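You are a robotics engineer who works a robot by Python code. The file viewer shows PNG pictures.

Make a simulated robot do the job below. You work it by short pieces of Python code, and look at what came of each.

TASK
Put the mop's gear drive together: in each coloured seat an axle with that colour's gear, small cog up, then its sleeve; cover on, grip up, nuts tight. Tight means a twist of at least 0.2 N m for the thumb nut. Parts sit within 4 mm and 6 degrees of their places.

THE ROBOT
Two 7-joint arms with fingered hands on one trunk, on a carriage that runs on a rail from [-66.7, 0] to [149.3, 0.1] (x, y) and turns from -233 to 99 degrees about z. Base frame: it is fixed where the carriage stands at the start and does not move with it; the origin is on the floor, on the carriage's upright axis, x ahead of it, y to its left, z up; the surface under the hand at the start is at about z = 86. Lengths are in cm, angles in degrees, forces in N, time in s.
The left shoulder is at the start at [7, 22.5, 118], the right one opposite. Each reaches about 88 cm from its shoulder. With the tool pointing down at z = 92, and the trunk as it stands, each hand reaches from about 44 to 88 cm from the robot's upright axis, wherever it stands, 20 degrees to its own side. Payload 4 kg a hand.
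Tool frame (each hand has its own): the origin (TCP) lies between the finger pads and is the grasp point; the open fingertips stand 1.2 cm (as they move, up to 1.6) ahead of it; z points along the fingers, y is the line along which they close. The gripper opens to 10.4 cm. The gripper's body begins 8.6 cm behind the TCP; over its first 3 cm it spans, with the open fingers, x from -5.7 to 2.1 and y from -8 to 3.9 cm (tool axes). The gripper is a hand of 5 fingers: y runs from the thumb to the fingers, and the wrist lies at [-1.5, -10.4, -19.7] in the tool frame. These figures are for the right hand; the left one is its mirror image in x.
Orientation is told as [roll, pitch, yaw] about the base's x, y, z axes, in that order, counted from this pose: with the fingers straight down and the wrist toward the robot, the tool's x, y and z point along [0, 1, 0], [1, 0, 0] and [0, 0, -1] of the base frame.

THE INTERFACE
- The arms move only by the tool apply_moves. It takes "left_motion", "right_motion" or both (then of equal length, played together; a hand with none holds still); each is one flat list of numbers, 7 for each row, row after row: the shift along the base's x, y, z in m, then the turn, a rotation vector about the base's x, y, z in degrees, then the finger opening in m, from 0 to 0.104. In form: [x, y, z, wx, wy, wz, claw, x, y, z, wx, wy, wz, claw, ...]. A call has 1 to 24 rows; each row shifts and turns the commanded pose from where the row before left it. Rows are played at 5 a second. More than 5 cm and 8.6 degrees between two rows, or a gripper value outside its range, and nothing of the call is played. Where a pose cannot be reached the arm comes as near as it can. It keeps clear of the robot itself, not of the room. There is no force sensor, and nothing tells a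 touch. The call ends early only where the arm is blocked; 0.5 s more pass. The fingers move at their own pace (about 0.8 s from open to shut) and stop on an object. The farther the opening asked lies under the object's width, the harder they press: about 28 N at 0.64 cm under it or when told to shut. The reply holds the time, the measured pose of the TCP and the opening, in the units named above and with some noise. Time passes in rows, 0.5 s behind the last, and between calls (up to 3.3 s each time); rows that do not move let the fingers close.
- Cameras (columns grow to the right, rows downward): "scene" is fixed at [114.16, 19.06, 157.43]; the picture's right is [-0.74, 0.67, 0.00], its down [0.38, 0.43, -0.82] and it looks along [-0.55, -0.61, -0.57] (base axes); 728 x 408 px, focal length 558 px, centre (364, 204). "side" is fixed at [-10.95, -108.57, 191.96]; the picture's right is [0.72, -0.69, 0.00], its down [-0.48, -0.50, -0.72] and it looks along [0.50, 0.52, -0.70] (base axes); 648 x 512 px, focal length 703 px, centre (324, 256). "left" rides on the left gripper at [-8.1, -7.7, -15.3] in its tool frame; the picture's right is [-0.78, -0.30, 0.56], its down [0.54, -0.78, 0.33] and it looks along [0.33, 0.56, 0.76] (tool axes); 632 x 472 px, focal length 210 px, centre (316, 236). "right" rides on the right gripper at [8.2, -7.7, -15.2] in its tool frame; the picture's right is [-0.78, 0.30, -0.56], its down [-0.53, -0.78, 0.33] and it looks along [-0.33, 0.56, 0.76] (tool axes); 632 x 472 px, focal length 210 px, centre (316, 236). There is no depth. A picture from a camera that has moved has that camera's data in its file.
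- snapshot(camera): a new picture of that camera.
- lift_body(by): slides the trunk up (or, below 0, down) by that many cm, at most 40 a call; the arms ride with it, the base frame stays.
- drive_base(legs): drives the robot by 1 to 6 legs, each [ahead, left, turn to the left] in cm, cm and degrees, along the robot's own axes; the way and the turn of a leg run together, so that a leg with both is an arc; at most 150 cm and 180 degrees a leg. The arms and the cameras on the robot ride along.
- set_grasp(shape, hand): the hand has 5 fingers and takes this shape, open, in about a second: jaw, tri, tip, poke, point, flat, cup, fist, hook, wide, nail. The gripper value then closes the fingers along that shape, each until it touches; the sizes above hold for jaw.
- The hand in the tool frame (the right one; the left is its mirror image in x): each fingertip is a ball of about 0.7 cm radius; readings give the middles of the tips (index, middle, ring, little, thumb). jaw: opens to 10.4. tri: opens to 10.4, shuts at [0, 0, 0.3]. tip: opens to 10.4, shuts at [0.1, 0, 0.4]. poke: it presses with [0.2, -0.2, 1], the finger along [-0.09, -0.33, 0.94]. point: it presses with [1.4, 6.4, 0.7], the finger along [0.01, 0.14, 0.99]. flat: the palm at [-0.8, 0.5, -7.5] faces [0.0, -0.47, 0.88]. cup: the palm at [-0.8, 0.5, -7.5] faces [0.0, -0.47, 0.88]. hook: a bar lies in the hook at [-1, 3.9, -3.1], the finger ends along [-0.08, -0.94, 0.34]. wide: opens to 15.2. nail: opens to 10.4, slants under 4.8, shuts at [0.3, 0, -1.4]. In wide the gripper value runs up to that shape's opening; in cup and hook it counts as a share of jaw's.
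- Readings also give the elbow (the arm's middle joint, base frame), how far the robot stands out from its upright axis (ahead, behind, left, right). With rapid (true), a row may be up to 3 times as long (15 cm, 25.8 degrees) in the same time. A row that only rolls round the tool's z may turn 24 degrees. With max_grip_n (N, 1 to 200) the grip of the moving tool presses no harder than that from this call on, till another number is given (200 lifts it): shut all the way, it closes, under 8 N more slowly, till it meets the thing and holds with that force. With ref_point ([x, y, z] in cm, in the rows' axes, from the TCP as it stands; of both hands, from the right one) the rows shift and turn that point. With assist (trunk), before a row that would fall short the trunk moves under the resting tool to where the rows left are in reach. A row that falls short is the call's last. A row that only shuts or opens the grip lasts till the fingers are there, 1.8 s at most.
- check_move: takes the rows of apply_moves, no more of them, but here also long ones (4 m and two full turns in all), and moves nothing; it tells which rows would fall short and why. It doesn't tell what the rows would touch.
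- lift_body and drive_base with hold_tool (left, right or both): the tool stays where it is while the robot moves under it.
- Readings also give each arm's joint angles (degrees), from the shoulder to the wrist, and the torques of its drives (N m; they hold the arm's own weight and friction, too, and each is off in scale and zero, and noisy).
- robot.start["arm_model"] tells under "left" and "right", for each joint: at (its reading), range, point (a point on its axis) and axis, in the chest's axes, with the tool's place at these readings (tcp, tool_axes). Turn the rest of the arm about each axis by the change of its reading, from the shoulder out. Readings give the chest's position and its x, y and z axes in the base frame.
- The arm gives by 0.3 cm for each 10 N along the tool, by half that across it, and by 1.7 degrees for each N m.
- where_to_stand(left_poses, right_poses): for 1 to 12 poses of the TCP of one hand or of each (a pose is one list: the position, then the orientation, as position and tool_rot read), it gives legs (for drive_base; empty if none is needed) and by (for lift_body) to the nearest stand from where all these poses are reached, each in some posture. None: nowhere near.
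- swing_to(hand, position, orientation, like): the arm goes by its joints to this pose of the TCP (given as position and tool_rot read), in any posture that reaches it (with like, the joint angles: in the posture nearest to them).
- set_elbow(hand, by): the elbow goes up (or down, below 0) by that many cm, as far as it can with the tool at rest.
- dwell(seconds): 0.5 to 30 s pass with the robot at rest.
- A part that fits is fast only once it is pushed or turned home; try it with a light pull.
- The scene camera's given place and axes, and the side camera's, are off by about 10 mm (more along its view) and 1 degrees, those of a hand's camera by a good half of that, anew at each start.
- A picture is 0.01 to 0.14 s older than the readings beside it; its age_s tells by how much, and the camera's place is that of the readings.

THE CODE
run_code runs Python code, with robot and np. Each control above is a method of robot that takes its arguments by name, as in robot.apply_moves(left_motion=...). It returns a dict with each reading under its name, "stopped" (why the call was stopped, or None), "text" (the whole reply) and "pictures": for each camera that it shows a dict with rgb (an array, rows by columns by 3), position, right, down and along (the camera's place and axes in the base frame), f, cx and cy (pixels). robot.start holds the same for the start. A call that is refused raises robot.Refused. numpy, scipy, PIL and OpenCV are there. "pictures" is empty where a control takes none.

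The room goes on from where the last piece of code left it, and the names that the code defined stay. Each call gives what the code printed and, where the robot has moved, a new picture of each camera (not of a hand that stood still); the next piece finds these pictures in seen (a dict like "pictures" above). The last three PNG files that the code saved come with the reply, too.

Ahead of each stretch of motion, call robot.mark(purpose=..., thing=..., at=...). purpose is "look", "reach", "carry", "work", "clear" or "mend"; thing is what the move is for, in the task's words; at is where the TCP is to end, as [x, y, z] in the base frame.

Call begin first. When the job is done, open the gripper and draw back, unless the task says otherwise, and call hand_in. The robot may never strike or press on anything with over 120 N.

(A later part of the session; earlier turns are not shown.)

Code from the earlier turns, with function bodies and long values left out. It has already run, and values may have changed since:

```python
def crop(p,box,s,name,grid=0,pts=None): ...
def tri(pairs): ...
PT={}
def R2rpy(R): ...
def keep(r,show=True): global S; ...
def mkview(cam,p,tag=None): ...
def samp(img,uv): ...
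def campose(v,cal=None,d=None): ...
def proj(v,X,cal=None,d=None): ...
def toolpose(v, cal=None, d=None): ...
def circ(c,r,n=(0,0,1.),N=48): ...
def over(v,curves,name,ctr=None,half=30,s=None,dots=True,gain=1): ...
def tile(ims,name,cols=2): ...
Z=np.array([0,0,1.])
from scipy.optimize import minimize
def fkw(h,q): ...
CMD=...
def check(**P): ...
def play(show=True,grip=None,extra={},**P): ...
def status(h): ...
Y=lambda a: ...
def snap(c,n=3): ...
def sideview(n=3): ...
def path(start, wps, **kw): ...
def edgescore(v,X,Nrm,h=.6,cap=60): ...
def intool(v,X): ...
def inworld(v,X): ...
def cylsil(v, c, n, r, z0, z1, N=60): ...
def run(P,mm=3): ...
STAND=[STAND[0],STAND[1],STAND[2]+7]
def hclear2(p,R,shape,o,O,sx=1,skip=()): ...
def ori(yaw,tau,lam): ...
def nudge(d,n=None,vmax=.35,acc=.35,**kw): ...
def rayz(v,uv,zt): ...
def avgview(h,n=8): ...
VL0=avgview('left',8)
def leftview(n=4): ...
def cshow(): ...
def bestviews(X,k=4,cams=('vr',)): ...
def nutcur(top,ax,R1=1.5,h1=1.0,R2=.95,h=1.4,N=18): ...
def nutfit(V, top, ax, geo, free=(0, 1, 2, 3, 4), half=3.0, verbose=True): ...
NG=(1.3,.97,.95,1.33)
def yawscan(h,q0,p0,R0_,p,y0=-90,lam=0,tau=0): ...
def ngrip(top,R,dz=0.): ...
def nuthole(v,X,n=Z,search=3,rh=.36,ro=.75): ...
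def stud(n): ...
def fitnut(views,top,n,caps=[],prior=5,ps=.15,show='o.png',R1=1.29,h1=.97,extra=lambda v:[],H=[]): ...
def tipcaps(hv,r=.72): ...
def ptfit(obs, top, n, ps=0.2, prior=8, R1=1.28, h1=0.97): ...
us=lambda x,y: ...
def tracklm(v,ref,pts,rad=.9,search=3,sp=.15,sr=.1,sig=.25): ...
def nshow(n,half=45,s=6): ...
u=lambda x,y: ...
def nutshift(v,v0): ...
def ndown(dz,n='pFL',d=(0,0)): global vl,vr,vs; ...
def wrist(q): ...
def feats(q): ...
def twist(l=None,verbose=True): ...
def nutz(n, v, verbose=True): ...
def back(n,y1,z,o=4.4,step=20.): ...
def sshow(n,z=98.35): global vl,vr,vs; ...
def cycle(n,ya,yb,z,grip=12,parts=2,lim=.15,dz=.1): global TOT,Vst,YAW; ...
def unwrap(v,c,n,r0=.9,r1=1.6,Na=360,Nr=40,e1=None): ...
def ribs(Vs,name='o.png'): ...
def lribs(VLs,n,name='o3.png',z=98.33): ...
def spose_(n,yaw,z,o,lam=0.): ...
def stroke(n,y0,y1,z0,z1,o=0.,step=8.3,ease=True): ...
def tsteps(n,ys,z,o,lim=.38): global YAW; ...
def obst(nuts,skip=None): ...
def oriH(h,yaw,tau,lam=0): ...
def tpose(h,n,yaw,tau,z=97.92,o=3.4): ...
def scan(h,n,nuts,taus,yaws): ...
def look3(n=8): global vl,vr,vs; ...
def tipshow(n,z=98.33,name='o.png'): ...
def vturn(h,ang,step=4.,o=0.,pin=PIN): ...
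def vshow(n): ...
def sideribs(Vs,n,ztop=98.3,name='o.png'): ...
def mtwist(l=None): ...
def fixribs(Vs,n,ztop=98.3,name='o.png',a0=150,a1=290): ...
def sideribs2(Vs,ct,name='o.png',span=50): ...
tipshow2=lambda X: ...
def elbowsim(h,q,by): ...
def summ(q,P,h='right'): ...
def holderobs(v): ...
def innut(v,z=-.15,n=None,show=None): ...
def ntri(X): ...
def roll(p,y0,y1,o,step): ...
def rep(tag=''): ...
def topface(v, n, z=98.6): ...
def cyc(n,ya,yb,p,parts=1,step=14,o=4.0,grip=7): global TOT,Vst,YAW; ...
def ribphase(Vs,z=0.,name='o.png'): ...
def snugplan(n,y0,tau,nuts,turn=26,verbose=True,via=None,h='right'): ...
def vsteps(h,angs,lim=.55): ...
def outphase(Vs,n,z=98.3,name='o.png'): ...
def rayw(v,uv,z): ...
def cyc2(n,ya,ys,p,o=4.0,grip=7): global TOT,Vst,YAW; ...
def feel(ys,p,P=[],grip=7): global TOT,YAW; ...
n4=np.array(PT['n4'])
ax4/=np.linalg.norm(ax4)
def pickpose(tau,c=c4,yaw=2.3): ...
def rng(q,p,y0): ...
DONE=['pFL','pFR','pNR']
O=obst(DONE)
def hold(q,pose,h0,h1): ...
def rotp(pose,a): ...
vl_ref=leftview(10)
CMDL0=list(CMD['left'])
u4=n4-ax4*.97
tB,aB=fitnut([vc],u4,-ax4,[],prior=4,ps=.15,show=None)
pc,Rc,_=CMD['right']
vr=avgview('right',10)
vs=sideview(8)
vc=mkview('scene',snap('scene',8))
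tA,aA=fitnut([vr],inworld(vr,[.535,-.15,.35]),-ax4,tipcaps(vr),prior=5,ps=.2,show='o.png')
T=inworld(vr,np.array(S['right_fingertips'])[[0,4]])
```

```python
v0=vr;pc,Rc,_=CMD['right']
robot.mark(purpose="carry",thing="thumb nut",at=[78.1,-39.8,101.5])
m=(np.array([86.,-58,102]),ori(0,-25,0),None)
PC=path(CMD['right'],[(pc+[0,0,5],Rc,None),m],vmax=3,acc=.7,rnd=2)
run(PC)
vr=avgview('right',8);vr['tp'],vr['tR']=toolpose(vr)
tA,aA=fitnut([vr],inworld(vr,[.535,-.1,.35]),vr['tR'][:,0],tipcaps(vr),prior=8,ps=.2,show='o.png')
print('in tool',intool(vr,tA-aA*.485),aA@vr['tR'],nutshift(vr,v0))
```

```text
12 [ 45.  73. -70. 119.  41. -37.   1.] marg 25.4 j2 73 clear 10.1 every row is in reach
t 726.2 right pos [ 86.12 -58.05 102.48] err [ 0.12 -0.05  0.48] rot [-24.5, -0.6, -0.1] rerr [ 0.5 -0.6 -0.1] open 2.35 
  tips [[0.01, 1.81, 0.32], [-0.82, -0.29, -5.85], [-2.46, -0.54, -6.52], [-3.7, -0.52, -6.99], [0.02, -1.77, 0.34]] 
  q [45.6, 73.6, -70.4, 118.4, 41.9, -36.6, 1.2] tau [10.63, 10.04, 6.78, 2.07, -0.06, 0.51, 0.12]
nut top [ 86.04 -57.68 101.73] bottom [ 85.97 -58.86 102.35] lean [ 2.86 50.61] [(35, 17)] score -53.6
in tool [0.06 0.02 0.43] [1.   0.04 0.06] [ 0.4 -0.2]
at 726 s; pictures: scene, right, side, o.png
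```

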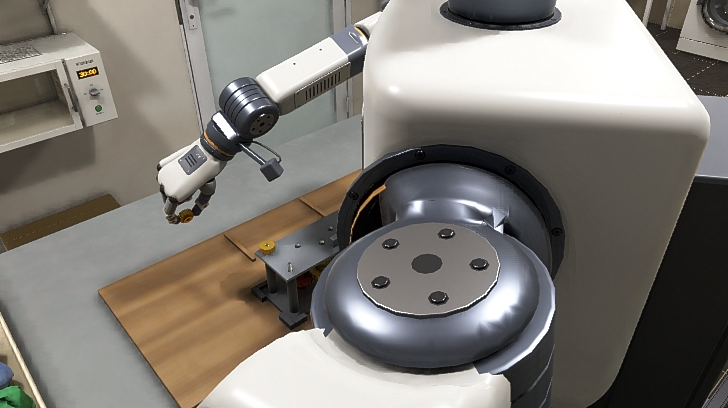

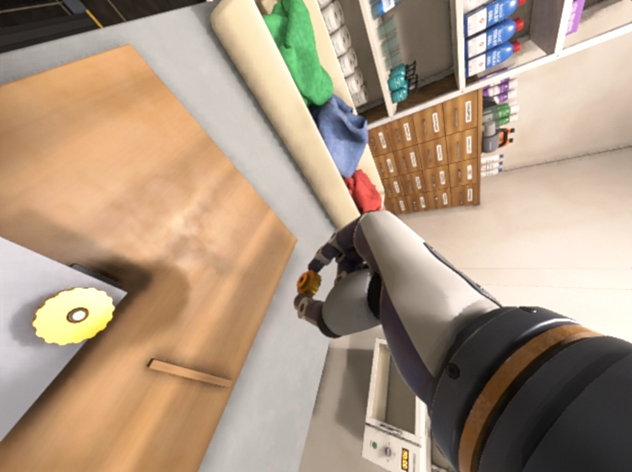

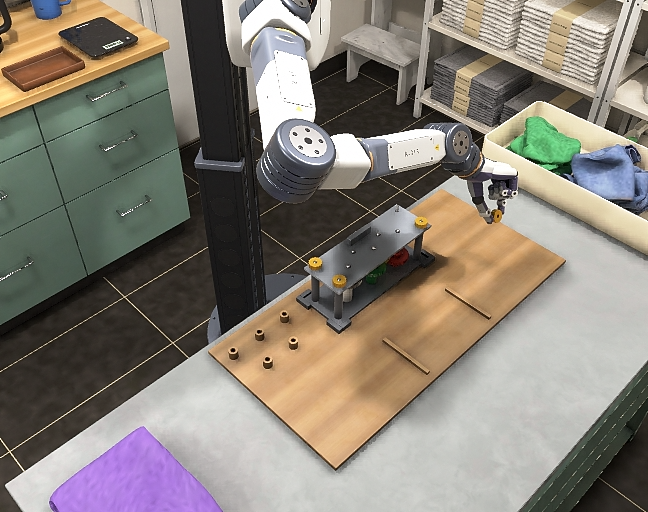

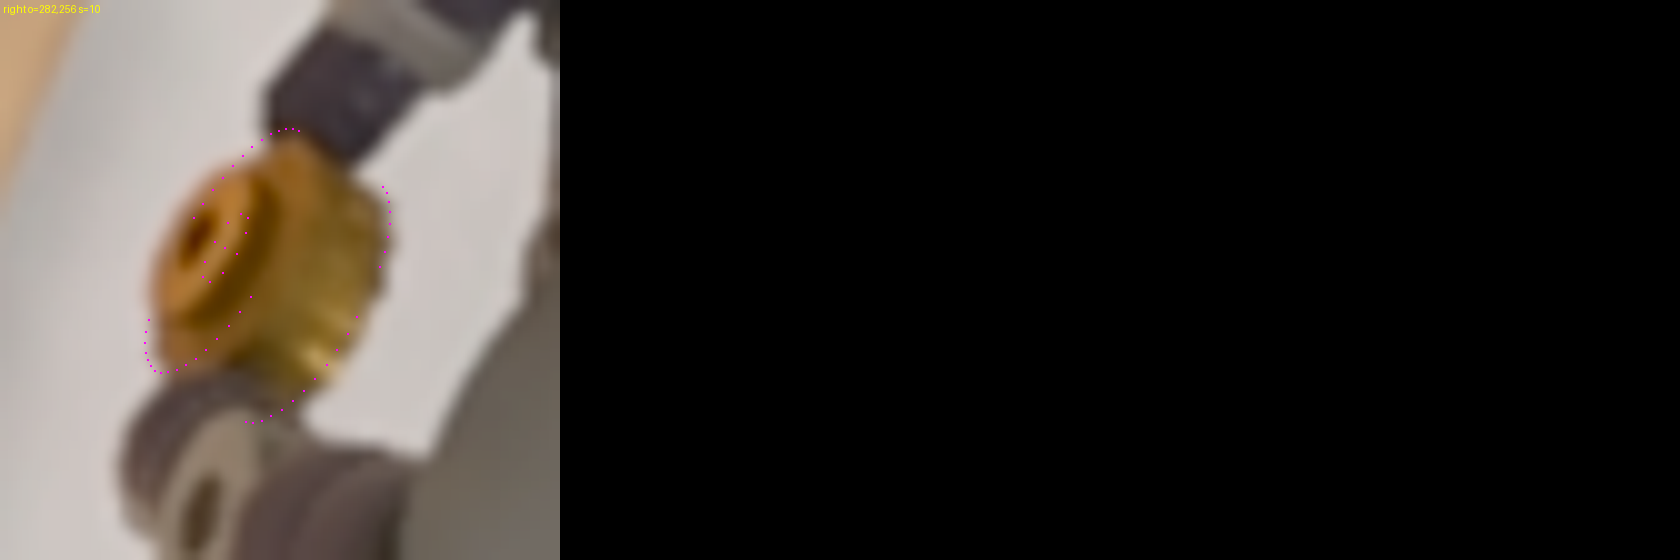

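```python
r=keep(robot.drive_base(legs=[[0,0,-37.8]],hold_tool='right'))
```

```text
time_s: 731.9
left_position: [106.45, -39.98, 124.65]
left_tool_rot: [-20.3, 53.3, -94.3]
left_opening: 7.35
left_shape: tri
left_fingertips: [[-0.92, 4.26, 0.43], [0.88, 4.38, 0.45], [2.46, -0.74, -5.55], [3.58, -0.79, -6.15], [-0.03, -4.46, 0.27]]
left_joint angles: [82.7, 65.1, -69.0, 102.7, -67.6, 106.7, -126.7]
left_joint torques: [12.62, 0.67, 8.04, -1.92, 0.49, 0.08, 0.0]
left_elbow: [131.04, -22.92, 135.43]
right_position: [86.07, -58.0, 102.39]
right_tool_rot: [-24.4, -0.2, -0.3]
right_opening: 2.35
right_shape: tip
right_fingertips: [[0.01, 1.81, 0.32], [-0.82, -0.29, -5.85], [-2.46, -0.54, -6.52], [-3.7, -0.52, -6.99], [0.02, -1.77, 0.34]]
right_joint angles: [63.3, 18.7, -80.4, 86.4, 60.0, -45.5, -29.9]
right_joint torques: [20.01, -1.78, 6.87, 2.38, 0.25, 0.76, 0.07]
right_elbow: [46.99, -36.36, 122.15]
trunk travel left (down, up): [-86.4, 7.6]
robot x, y, heading: [78.24, 0.06, -89.9]
stands out: [61.5, 22.8, 92.8, 167.2]
chest position: [78.23, 0.05, 136.89]
chest axes: [[0.0031, -1.0, -0.0001], [1.0, 0.0031, 0.0], [0.0, -0.0001, 1.0]]
at 732 s; pictures: scene, left, side
```

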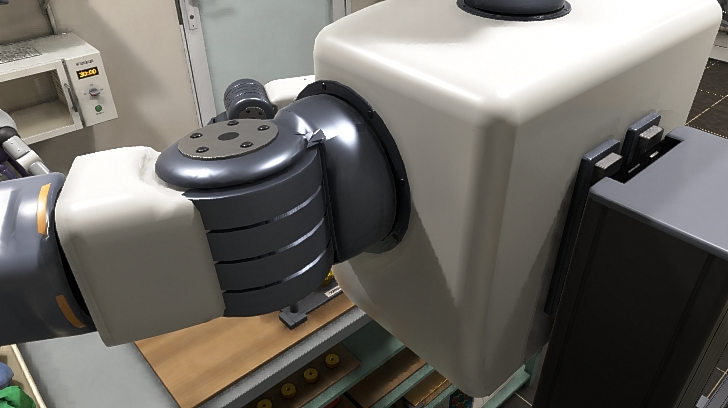

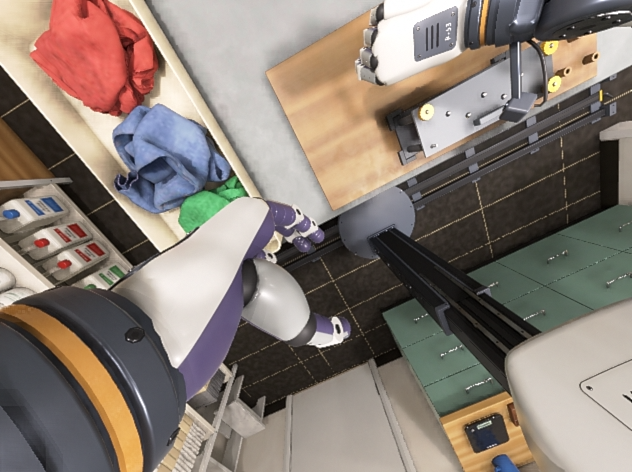

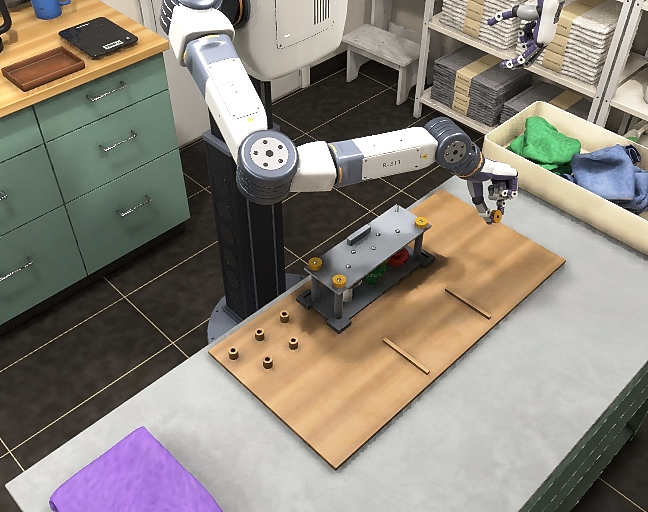

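```python
STAND[:]=[78.4,-89.83,137.0];CMD['left']=list(CMDL0)
pc,Rc,_=CMD['right'];yf=-4
Rf=ori(yf,-90,0);NC=np.array([.05,-.03,.39]);off=np.array([-.05,-.05,.35]);pf=np.array([78.09,-40.17,101.4])-Rf@NC-off
PD=path(CMD['right'],[(pf+[1.5,-3.5,2.5],ori(yf,-72,0),None),(pf+[0,0,1.0],Rf,None),(pf,Rf,None)],vmax=3,acc=.7,rnd=2)
s,Q=summ(S['right_joint angles'],PD+[(pf-[0,0,3.3],Rf,0)]);print(len(PD),s,min(hclear2(p,R,'tip',2.6,O,1)[:2] for p,R,o in PD))
print(np.array([p+R@[8.2,-7.7,-15.2] for p,R,o in PD]).round(1).tolist());print(fkw('right',Q[-1])[2].round(1))
print(check(right=PD+[(pf-[0,0,3.3],Rf,0)]))
vl=leftview(10);pts=[np.array([78.1,-46.57,98.3]),np.array([78.09,-40.17,97.0]),np.array([73.5,-44.42,97.2]),np.array([69.88,-42.33,97.2]),np.array([66.3,-44.4,97.2]),np.array([69.3,-40.4,98.5]),np.array([79.8,-38.65,97.]),np.array([101.2,-68.8,87.15]),np.array([101.2,-35,87.15]),np.array([54.45,-40.16,98.3]),np.array([54.45,-46.55,98.3]),np.array([80.5,-38,88.]),np.array([80.5,-49,88.])]
import copy
def trackleft(v,ref,pts):
    g=v['rgb'].astype(float).mean(2);g0=ref['rgb'].astype(float).mean(2);xy=np.stack(np.meshgrid(np.arange(-6,7),np.arange(-6,7)),-1).reshape(-1,2);obs=[]
    for X in pts:
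        u=proj(ref,X);T=samp(g0,u+xy);T=T-T.mean();T/=np.linalg.norm(T);c=np.zeros(2)
        for st_,rg in((.5,3),(.05,.5)):
            d=np.arange(-rg,rg+.01,st_);G=np.stack(np.meshgrid(d,d),-1).reshape(-1,1,2)+c;I=samp(g,G+u+xy);I=I-I.mean(1,keepdims=True);sc=I@T/np.linalg.norm(I,axis=1);c=G[sc.argmax(),0]
        print(X,c.round(2),'%.2f'%sc.max())
        if sc.max()>.9: obs.append((X,u+c))
    return obs
obL=trackleft(vl,vl_ref,pts);print(VL0.get('d'))
```

```text
14 marg 20 min|j6| 45 end [ 18.  34. -90. 109. -82. -53.  18.] arm 9.5 maxstep 14 (2.4, 'pNLs')
[[78.2, -43.6, 112.1], [77.9, -42.3, 111.5], [77.4, -40.2, 110.6], [76.8, -37.6, 109.2], [76.1, -34.7, 107.5], [75.4, -32.1, 105.8], [74.6, -29.7, 104.0], [73.9, -27.5, 102.2], [73.2, -25.8, 100.2], [72.6, -24.9, 97.8], [72.0, -24.4, 95.7], [71.7, -24.1, 94.2], [71.6, -24.0, 93.3], [71.6, -24.0, 92.9]]
[[ 62.9  -7.  137. ]
 [ 55.9  -7.1 137. ]
 [ 50.3  -9.7 128.9]
 [ 38.8 -16.1 109. ]
 [ 48.1 -17.5 104.6]
 [ 69.2 -19.3  99.3]
 [ 72.2 -23.9  99.3]]
every row is in reach
right fingertips at the last pose, as now bent (base frame): [[80.0, -40.2, 98.2], [78.4, -33.8, 99.1], [78.2, -33.2, 100.8], [78.2, -32.7, 102.0], [76.5, -39.9, 98.2]]
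[ 78.1  -46.57  98.3 ] [-0.1   0.05] 0.99
[ 78.09 -40.17  97.  ] [ 0.05 -0.  ] 1.00
[ 73.5  -44.42  97.2 ] [-0. -0.] 0.95
[ 69.88 -42.33  97.2 ] [ 0.05 -0.1 ] 0.94
[ 66.3 -44.4  97.2] [-0.05 -0.  ] 0.96
[ 69.3 -40.4  98.5] [-0.05 -0.1 ] 0.97
[ 79.8  -38.65  97.  ] [-0. -0.] 1.00
[101.2  -68.8   87.15] [-0.15 -0.  ] 0.90
[101.2  -35.    87.15] [0.05 0.05] 1.00
[ 54.45 -40.16  98.3 ] [-0.05 -0.1 ] 0.92
[ 54.45 -46.55  98.3 ] [-0.15  1.2 ] 0.67
[ 80.5 -38.   88. ] [-0. -0.] 1.00
[ 80.5 -49.   88. ] [-0.75 -1.  ] 0.87
[-0.1  -0.01  0.    0.01 -0.04 -0.03]
at 732 s; pictures: scene, side
```

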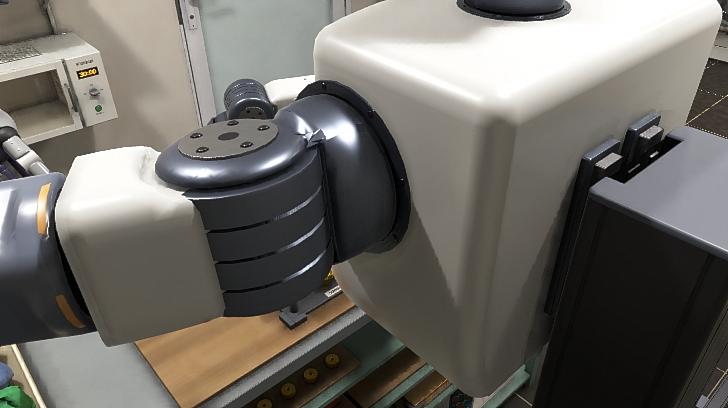

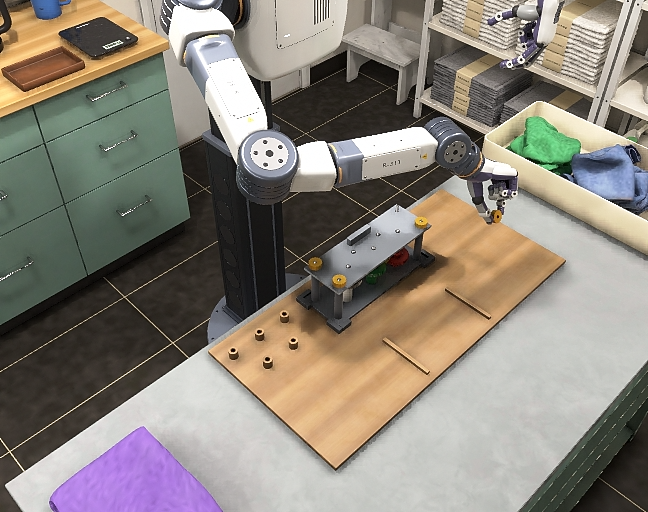

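```python
run(PD)
look3(10);NT=NC+[-.485,0,0];NAXt=np.array([-1.,0,0]);print(nutshift(vr,v0),inworld(vr,NT))
nshow('pNL',half=40,s=7)
```

```text
14 [ 19.  35. -89. 115. -77. -53.  11.] marg 20.0 j2 36 clear 9.5 every row is in reach
t 735.2 right pos [ 78.25 -39.75 101.56] err [ 0.05 -0.02  0.46] rot [-89.5, -0.1, -3.8] rerr [ 0.49 -0.13  0.2 ] open 2.33 
  tips [[0.01, 1.81, 0.32], [-0.82, -0.29, -5.85], [-2.46, -0.54, -6.52], [-3.7, -0.52, -6.99], [0.02, -1.77, 0.34]] 
  q [18.8, 35.5, -88.5, 116.3, -75.7, -53.1, 10.4] tau [6.82, 1.23, 1.9, 6.54, -0.5, -0.23, 0.1]
tool [ 78.15 -39.57 101.56] [-89.6   -0.08  -3.89]
[-0.3  0.1] [ 78.09 -39.96 101.99]
at 735 s; pictures: scene, right, side, o.png
```

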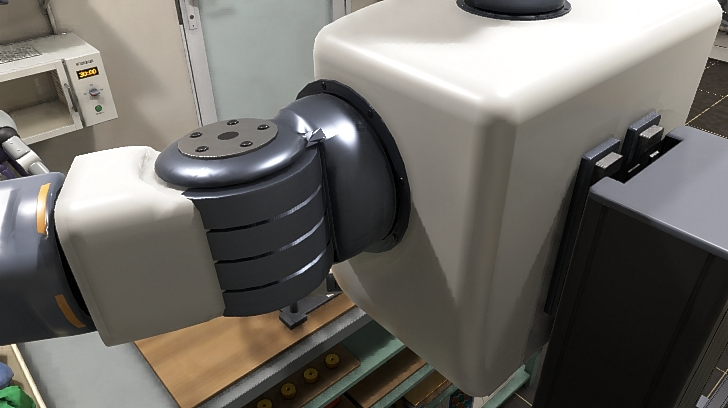

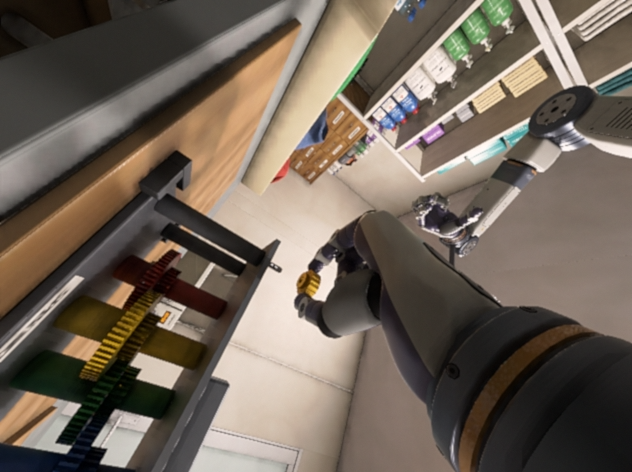

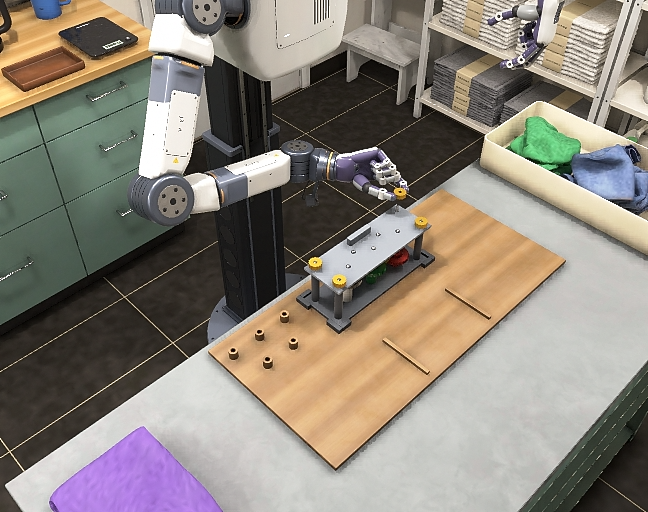

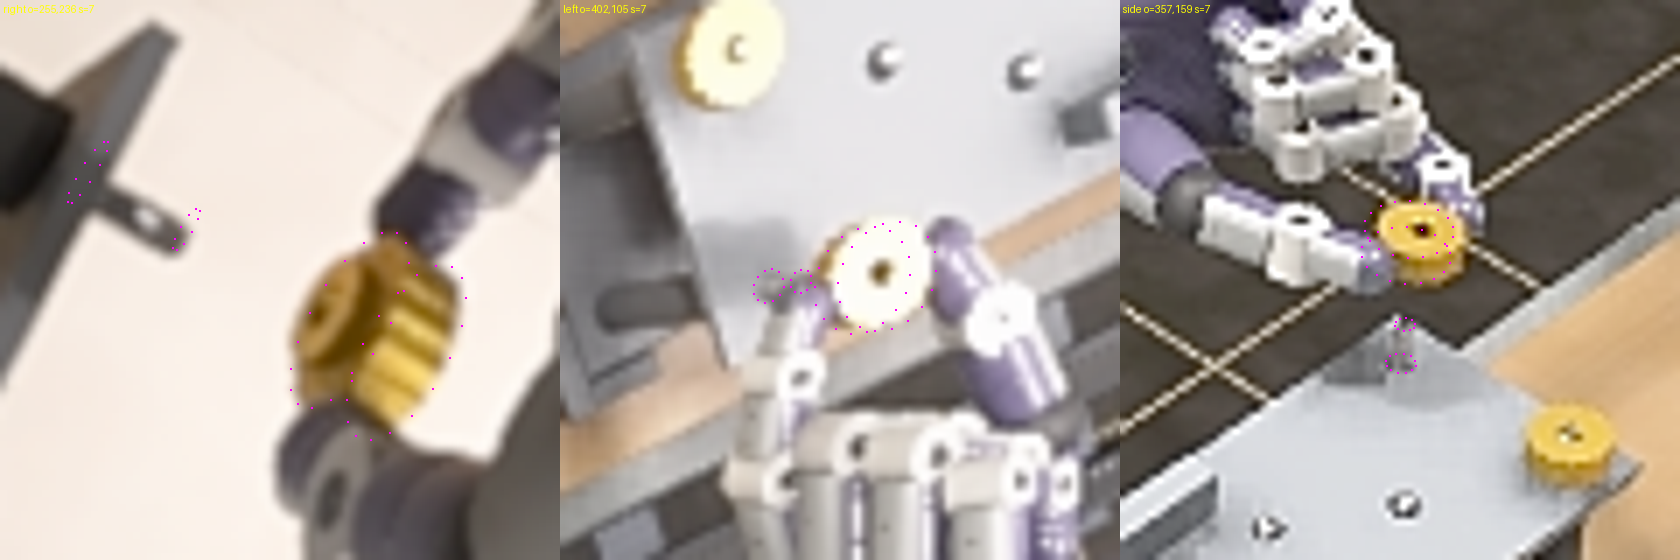

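```python
T4=ntri(inworld(vr,NT));print('nut1');ntri(np.array([78.1,-46.57,98.35]))
t,a=fitnut([vl,vs],T4,Z,tipcaps(vr),prior=6,ps=.15,show='o.png')
tA,aA=fitnut([vr],inworld(vr,NC+[.485,0,0]),-Z,tipcaps(vr),prior=6,ps=.15,show='p.png');print('hand view: centre',tA-aA*.485,'up',-aA)
def studtip(v,guess):
    # dark stud against the bright ceiling: fit a cylinder end
    best=None
    def cost(x):
        c=guess+x;X,U,near=cylsil(v,c,Z,.29,0,-1.0,N=40);k=X[:,2]>c[2]-.5
        zz=np.linspace(-.9,-.1,8);t=campose(v)[1];e=np.cross(c-t,Z);e/=np.linalg.norm(e)
        XS=np.concatenate([c+s*e*.29+zz[:,None]*Z for s in(1,-1)]);US=np.concatenate([np.tile(s*e,(8,1)) for s in(1,-1)])
        return -edgescore(v,XS,US,h=.8,cap=200).mean()+ (x@((c-t)/np.linalg.norm(c-t)))**2*300+x[2]**2*300
    for st in([0,0,0],[-.2,0,0],[.2,0,0]):
        s=minimize(cost,np.array(st,float),method='Nelder-Mead',options=dict(initial_simplex=np.vstack([st,np.array(st)+np.eye(3)*.1]),xatol=.003))
        if best is None or s.fun<best.fun: best=s
    return guess+best.x
sr=studtip(vr,np.array([78.09,-40.17,98.5]));print('stud in the hand view',sr)
tile([over(v,[circ(sr,.29,N=12),circ(sr-[0,0,1],.29,N=12)] if v is vr else stud('pNL'),None,half=14,s=20) for v in (vr,vl,vs)],'q.png',cols=3)
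```

```text
hole [447.85 143.96] [400.15 191.95] -> [ 78.28 -40.22 102.03] res [-0.22 -0.2 ] [-0.21 -0.15]
nut1
hole [426.88 112.15] [421.33 220.8 ] -> [ 78.06 -46.53  98.31] res [0. 0.] [0. 0.]
nut top [ 78.33 -40.23 102.19] bottom [ 78.4  -40.2  100.86] lean [-2.93 -1.24] [(39, 19), (38, 23)] score -132.6
nut top [ 78.1  -40.07 101.02] bottom [ 78.11 -40.07 102.35] lean [-0.31  0.06] [(34, 20)] score -62.2
hand view: centre [ 78.1  -40.07 101.51] up [ 0.01 -0.    1.  ]
stud in the hand view [ 77.93 -40.25  98.48]
at 735 s; pictures: o.png, p.png, q.png
```

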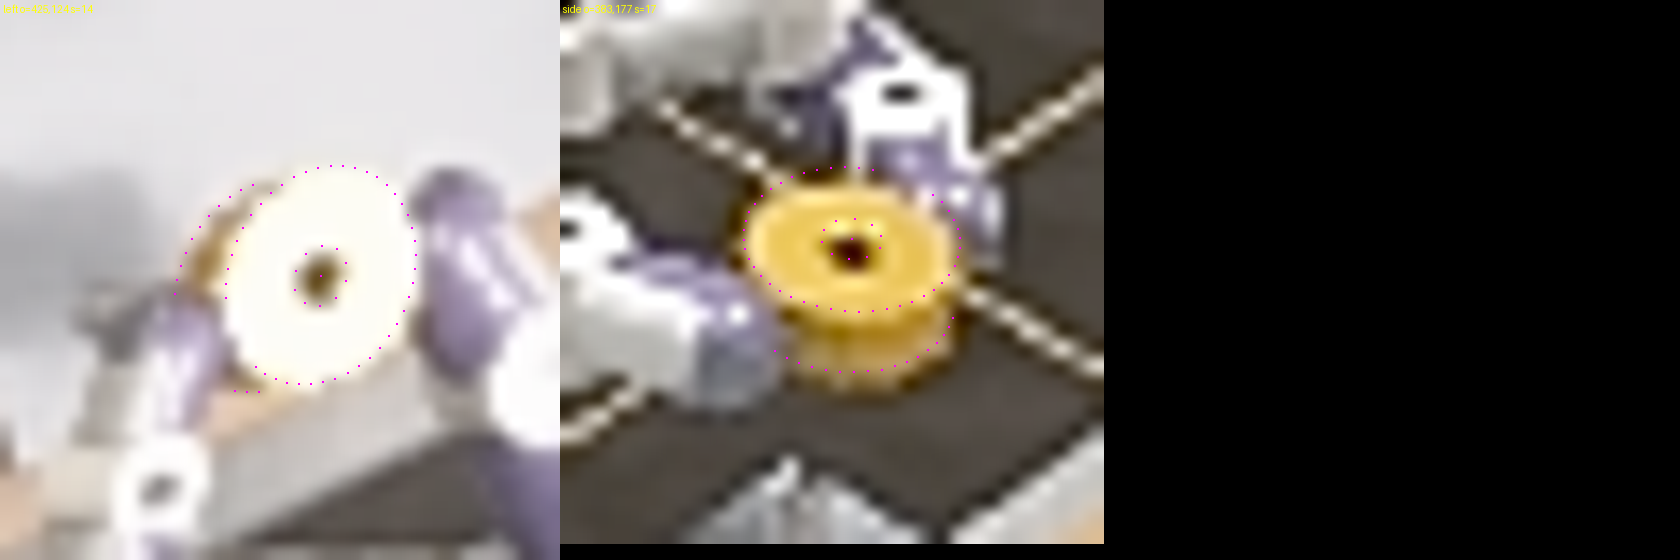

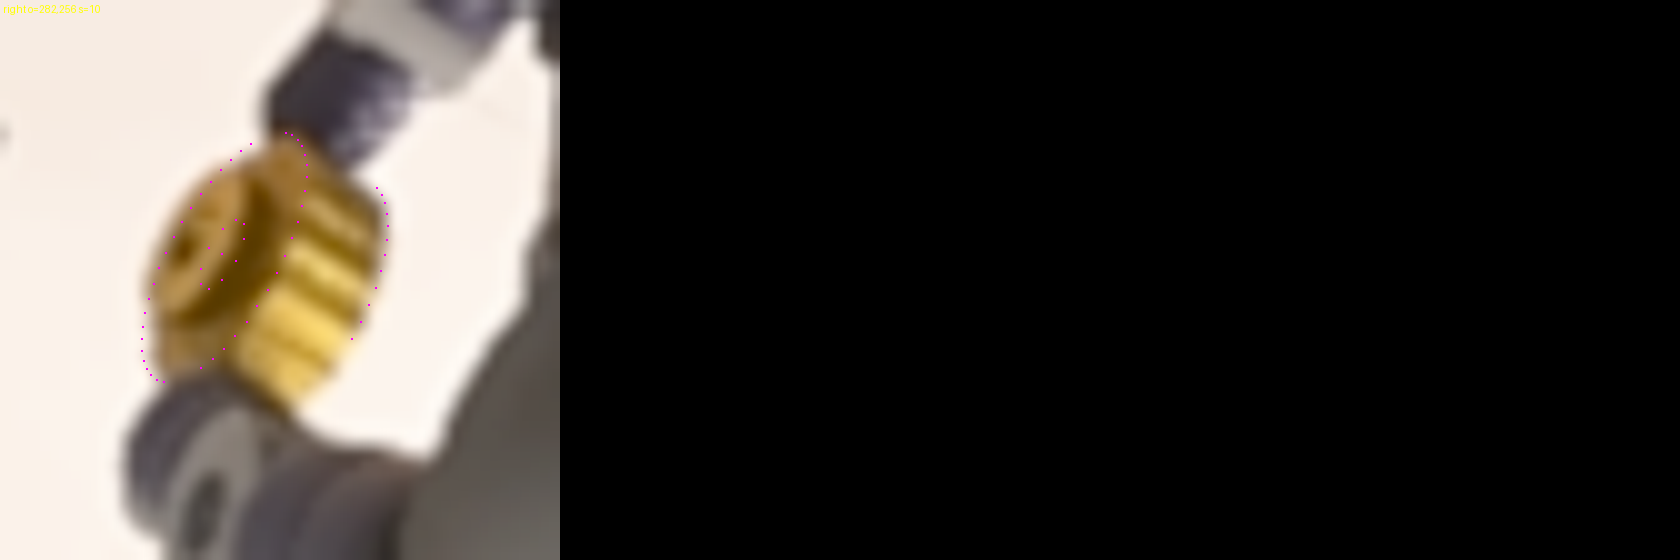

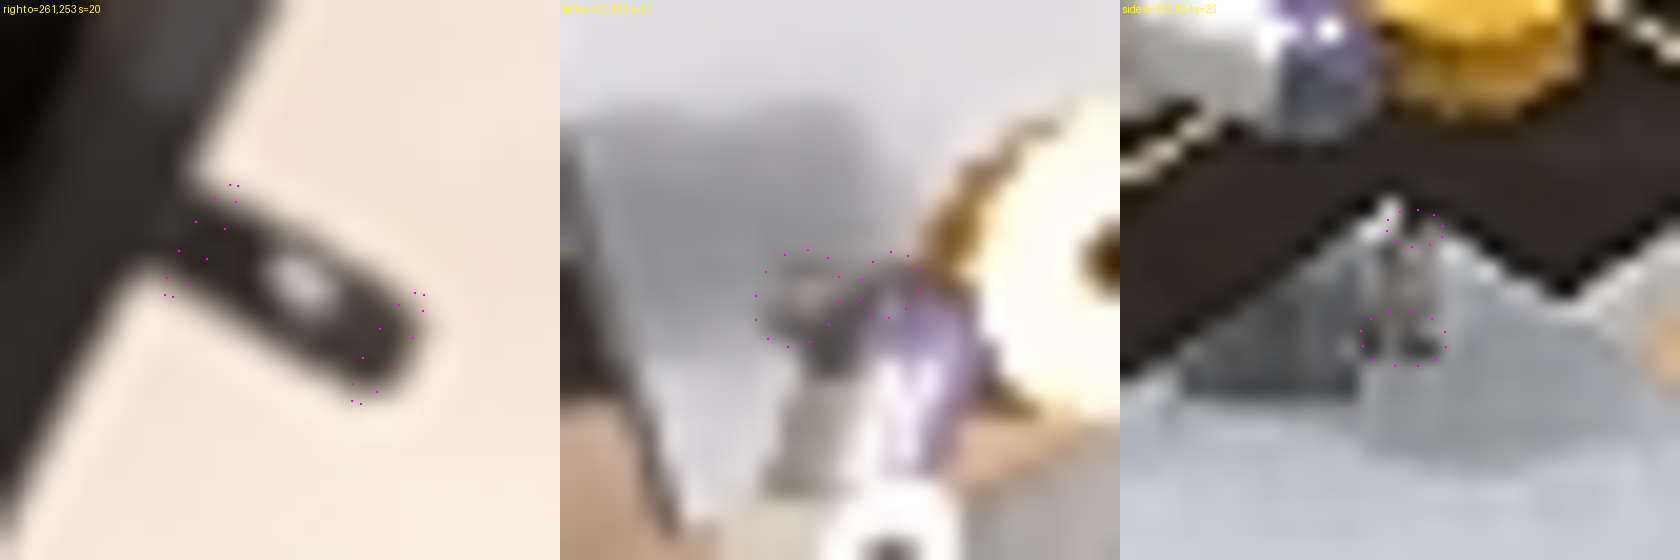

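```python
v1=vr
robot.mark(purpose="carry",thing="thumb nut",at=[78.1,-39.8,98.3])
nudge([-.24,.07,-1.88],vmax=.7,acc=.5,show=False)
look3(10);print(nutshift(vr,v1));T4=ntri(np.array([78.06,-40.13,100.15]))
tA,aA=fitnut([vr],inworld(vr,NC+[.485,0,0]),-Z,tipcaps(vr),prior=6,ps=.15,show=None);cA=tA-aA*.485
sr=studtip(vr,np.array([78.09,-40.17,98.5])+inworld(vr,NT)-T4);e=np.cross(sr-campose(vr)[1],Z);e/=np.linalg.norm(e);print('hand view: centre',cA,'stud',sr,'lateral',(tA+aA*.36-sr)@e,e)
tile([over(v,nutcur(c_,Z,1.3,.97,.85,1.33)+[circ(s_,.29,N=12)],None,half=h_,s=k_,gain=1.2) for v,c_,s_,h_,k_ in ((vr,cA+[0,0,.485],sr,28,10),(vl,T4,PT['pNL'],18,15),(vs,T4,PT['pNL'],16,17))],'o.png',cols=3)
```

```text
tool [ 78.02 -39.62  99.6 ] [-89.68  -0.1   -3.89]
[0.6 0.2]
hole [442.21 144.92] [398.32 199.26] -> [ 78.09 -40.11 100.15] res [-0.15 -0.14] [-0.16 -0.11]
nut top [ 77.95 -40.09  99.11] bottom [ 77.96 -40.07 100.44] lean [-0.26 -0.86] [(35, 23)] score -64.8
hand view: centre [ 77.95 -40.08  99.59] stud [ 77.91 -40.1   98.4 ] lateral -0.04580194221545852 [-0.94 -0.33  0.  ]
at 736 s; pictures: scene, right, side, o.png
```

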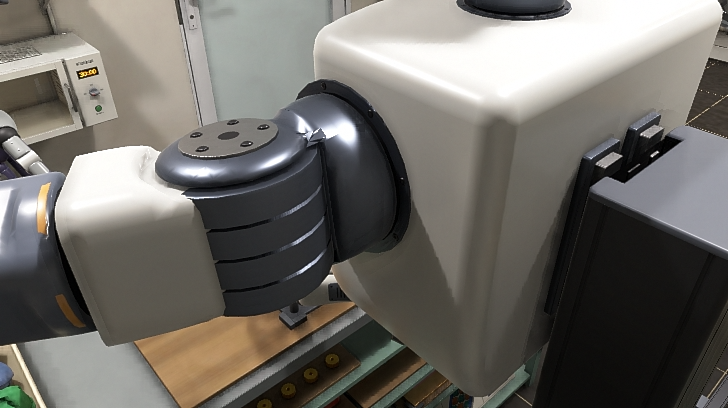

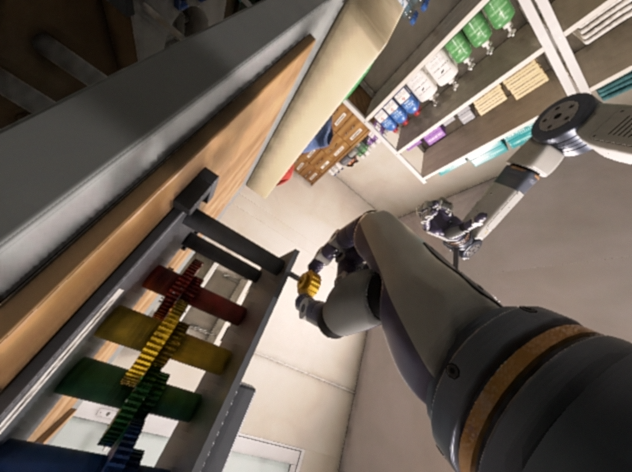

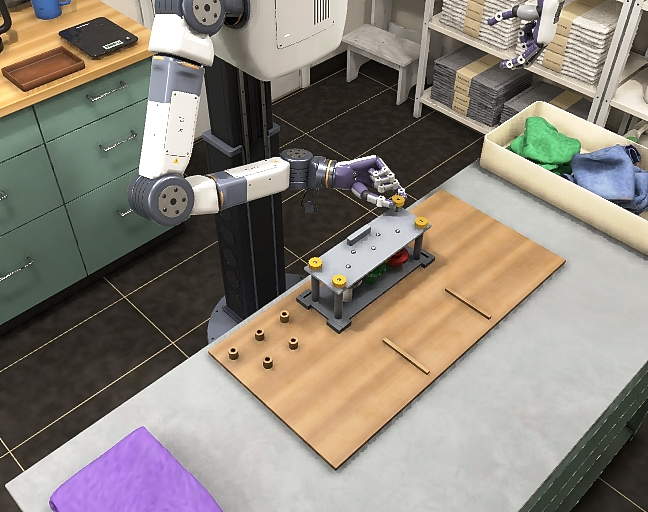

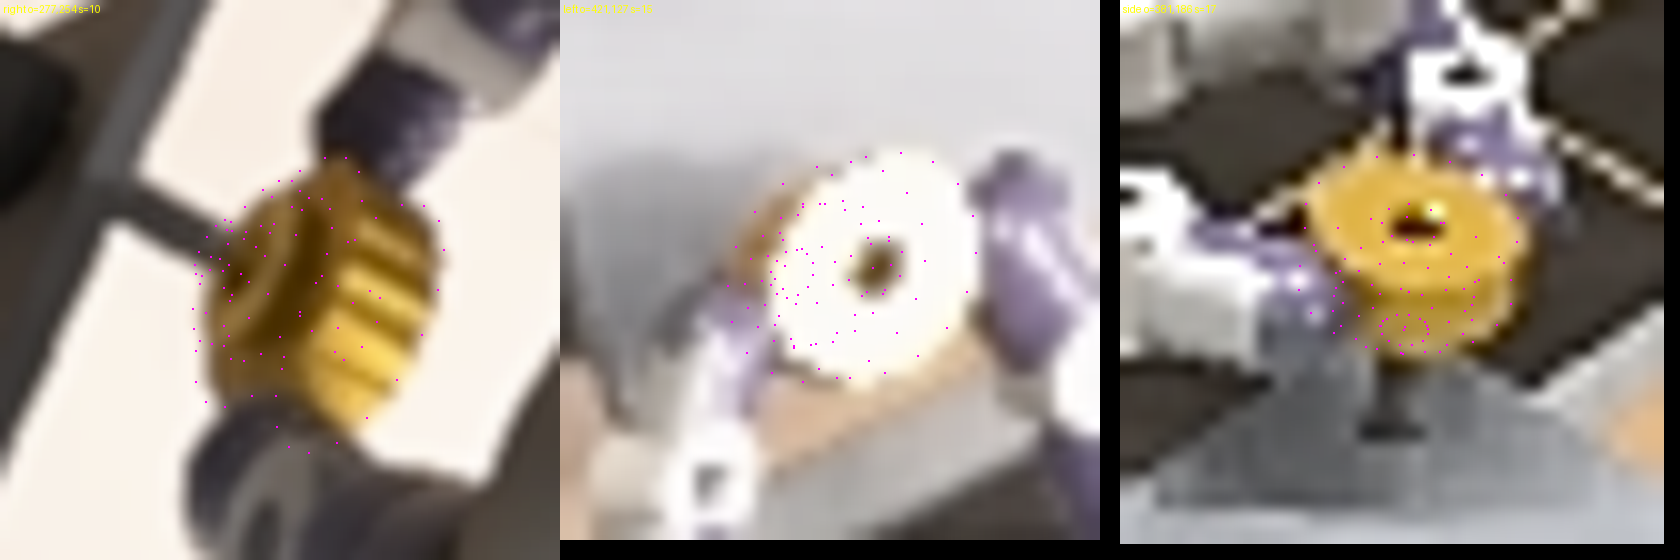

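```python
v2=vr
nudge([-.03,-.02,-.65],vmax=.3,acc=.3,show=False)
look3(10);print(nutshift(vr,v2));twist();T4=ntri(np.array([78.06,-40.13,99.5]))
tile([crop(v['rgb'],(273,254,329,310),8,None) for v in (v2,vr)]+[over(v,nutcur(T4,Z,1.3,.97,.85,1.33)[:2],None,half=16,s=14) for v in (vl,vs)],'o.png',cols=4)
```

```text
tool [ 77.79 -39.8   98.81] [-89.49  -0.06  -3.95]
[-0.3  0. ]
twist 0.08 Nm, side force (tool) [-0.4 -0.1  0.1] d [-0.06 -0.06  0.05]
hole [440.05 144.49] [397.98 202.25] -> [ 77.99 -40.2   99.44] res [-0.05 -0.05] [-0.06 -0.04]
at 737 s; pictures: scene, right, side, o.png
```

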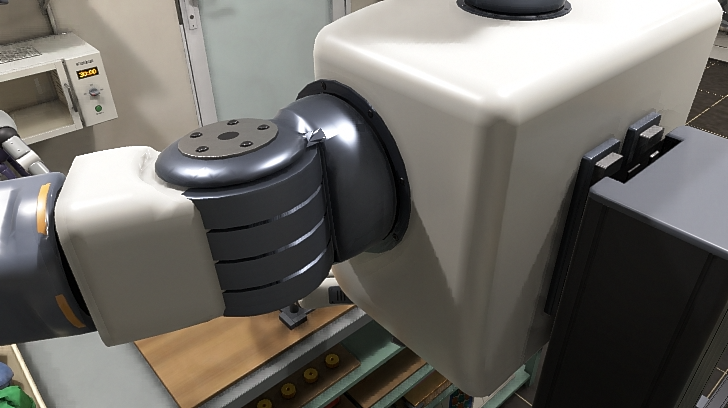

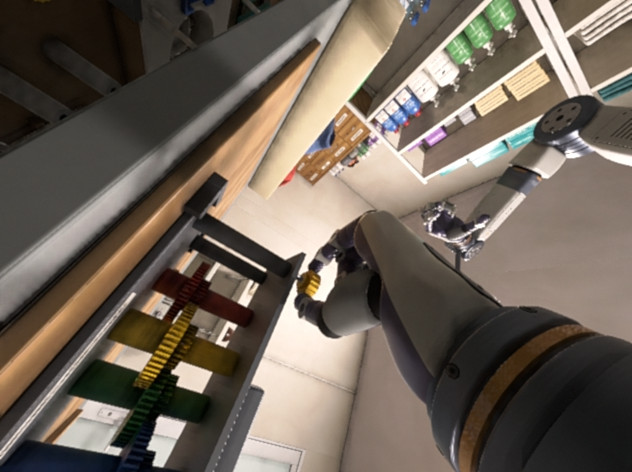

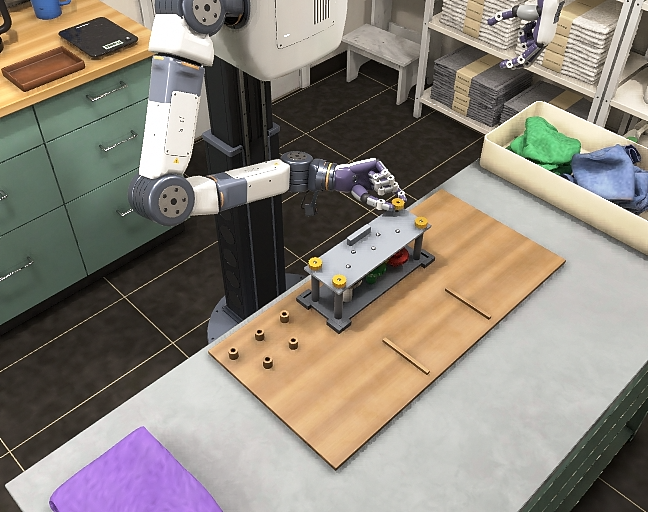

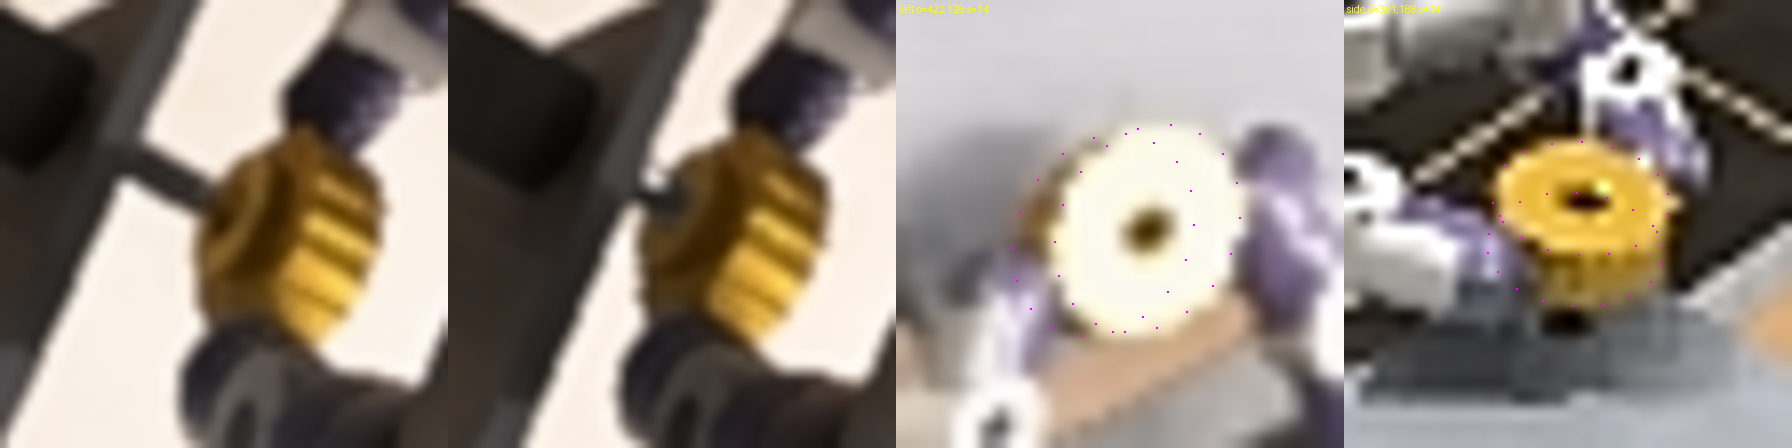

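```python
v3=vr
nudge([.04,.04,-.7],vmax=.3,acc=.3,show=False)
look3(10);print(nutshift(vr,v3));twist();T4=ntri(np.array([78.06,-40.13,98.75]));status('right')
tile([crop(v['rgb'],(273,254,329,310),8,None) for v in (v3,vr)]+[over(v,nutcur(T4,Z,1.3,.97,.85,1.33)[:2],None,half=16,s=14) for v in (vl,vs)],'o.png',cols=4)
pc,Rc,_=CMD['right'];pr=np.array([78.15,-40.10,98.15]);O4=obst(DONE+['pNL']);O4['pNLn']=(78.09,-40.15,1.32,98.8)
for via in ((-4,-45),(-20,-45),(-30,-30),(-20,-20)):
  for ya in (120,):
    W=[(pc+[0,0,2],Rc,None),(pr+[0,0,2.8],ori(via[0],via[1],0),None),(pr+[0,0,2.5],Y(10),None)]
    P=path([pc,Rc,4.0],W,vmax=1.2,wmax=8.3,acc=.7,rnd=.8);P2=roll(P[-1][0],10,ya,4.0,20)
    s,Q=summ(S['right_joint angles'],P+P2+[(pr,Y(ya),4.)]);print(via,len(P),s,min(hclear2(p+[0,0,.3],R,'tip',o,O4,1)[:2] for p,R,o in P))
```

```text
tool [ 78.   -39.64  98.15] [-89.46   0.01  -3.83]
[0.5 0.2]
twist 0.08 Nm, side force (tool) [-1.  -0.2  0.2] d [-0.19 -0.14  0.02]
hole [438.21 145.42] [397.48 205.03] -> [ 77.95 -40.1   98.71] res [-0.28 -0.26] [-0.3 -0.2]
t 738.4 right pos [ 77.96 -39.83  98.26] err [-0.01 -0.19  0.39] rot [-89.2, 0.1, -3.9] rerr [0.8  0.04 0.1 ] open 2.38 
  tips [[0.01, 1.81, 0.32], [-0.82, -0.29, -5.85], [-2.46, -0.54, -6.52], [-3.7, -0.52, -6.99], [0.07, -1.73, 0.31]] 
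  q [17.7, 34.5, -89.1, 110.2, -80.9, -52.9, 16.8] tau [6.79, 0.64, 1.83, 6.79, -0.66, -0.43, 0.12]
(-4, -45) 15 marg 8 min|j6| 51 end [  69.    5.  -95.   78.   97. -105. -133.] arm 10.0 maxstep 20 (0.58, 'pNLn')
(-20, -45) 16 marg 1 min|j6| 53 end [  62.    5.  -86.   78.   89. -112. -133.] arm 10.0 maxstep 18 (0.58, 'pNLn')
(-30, -30) 17 marg 0 min|j6| 53 end [  61.    5.  -84.   78.   87. -113. -133.] arm 10.0 maxstep 17 (0.58, 'pNLn')
(-20, -20) 16 marg 2 min|j6| 53 end [  63.    5.  -87.   78.   90. -111. -133.] arm 10.0 maxstep 18 (0.58, 'pNLn')
at 738 s; pictures: scene, right, side, o.png
```

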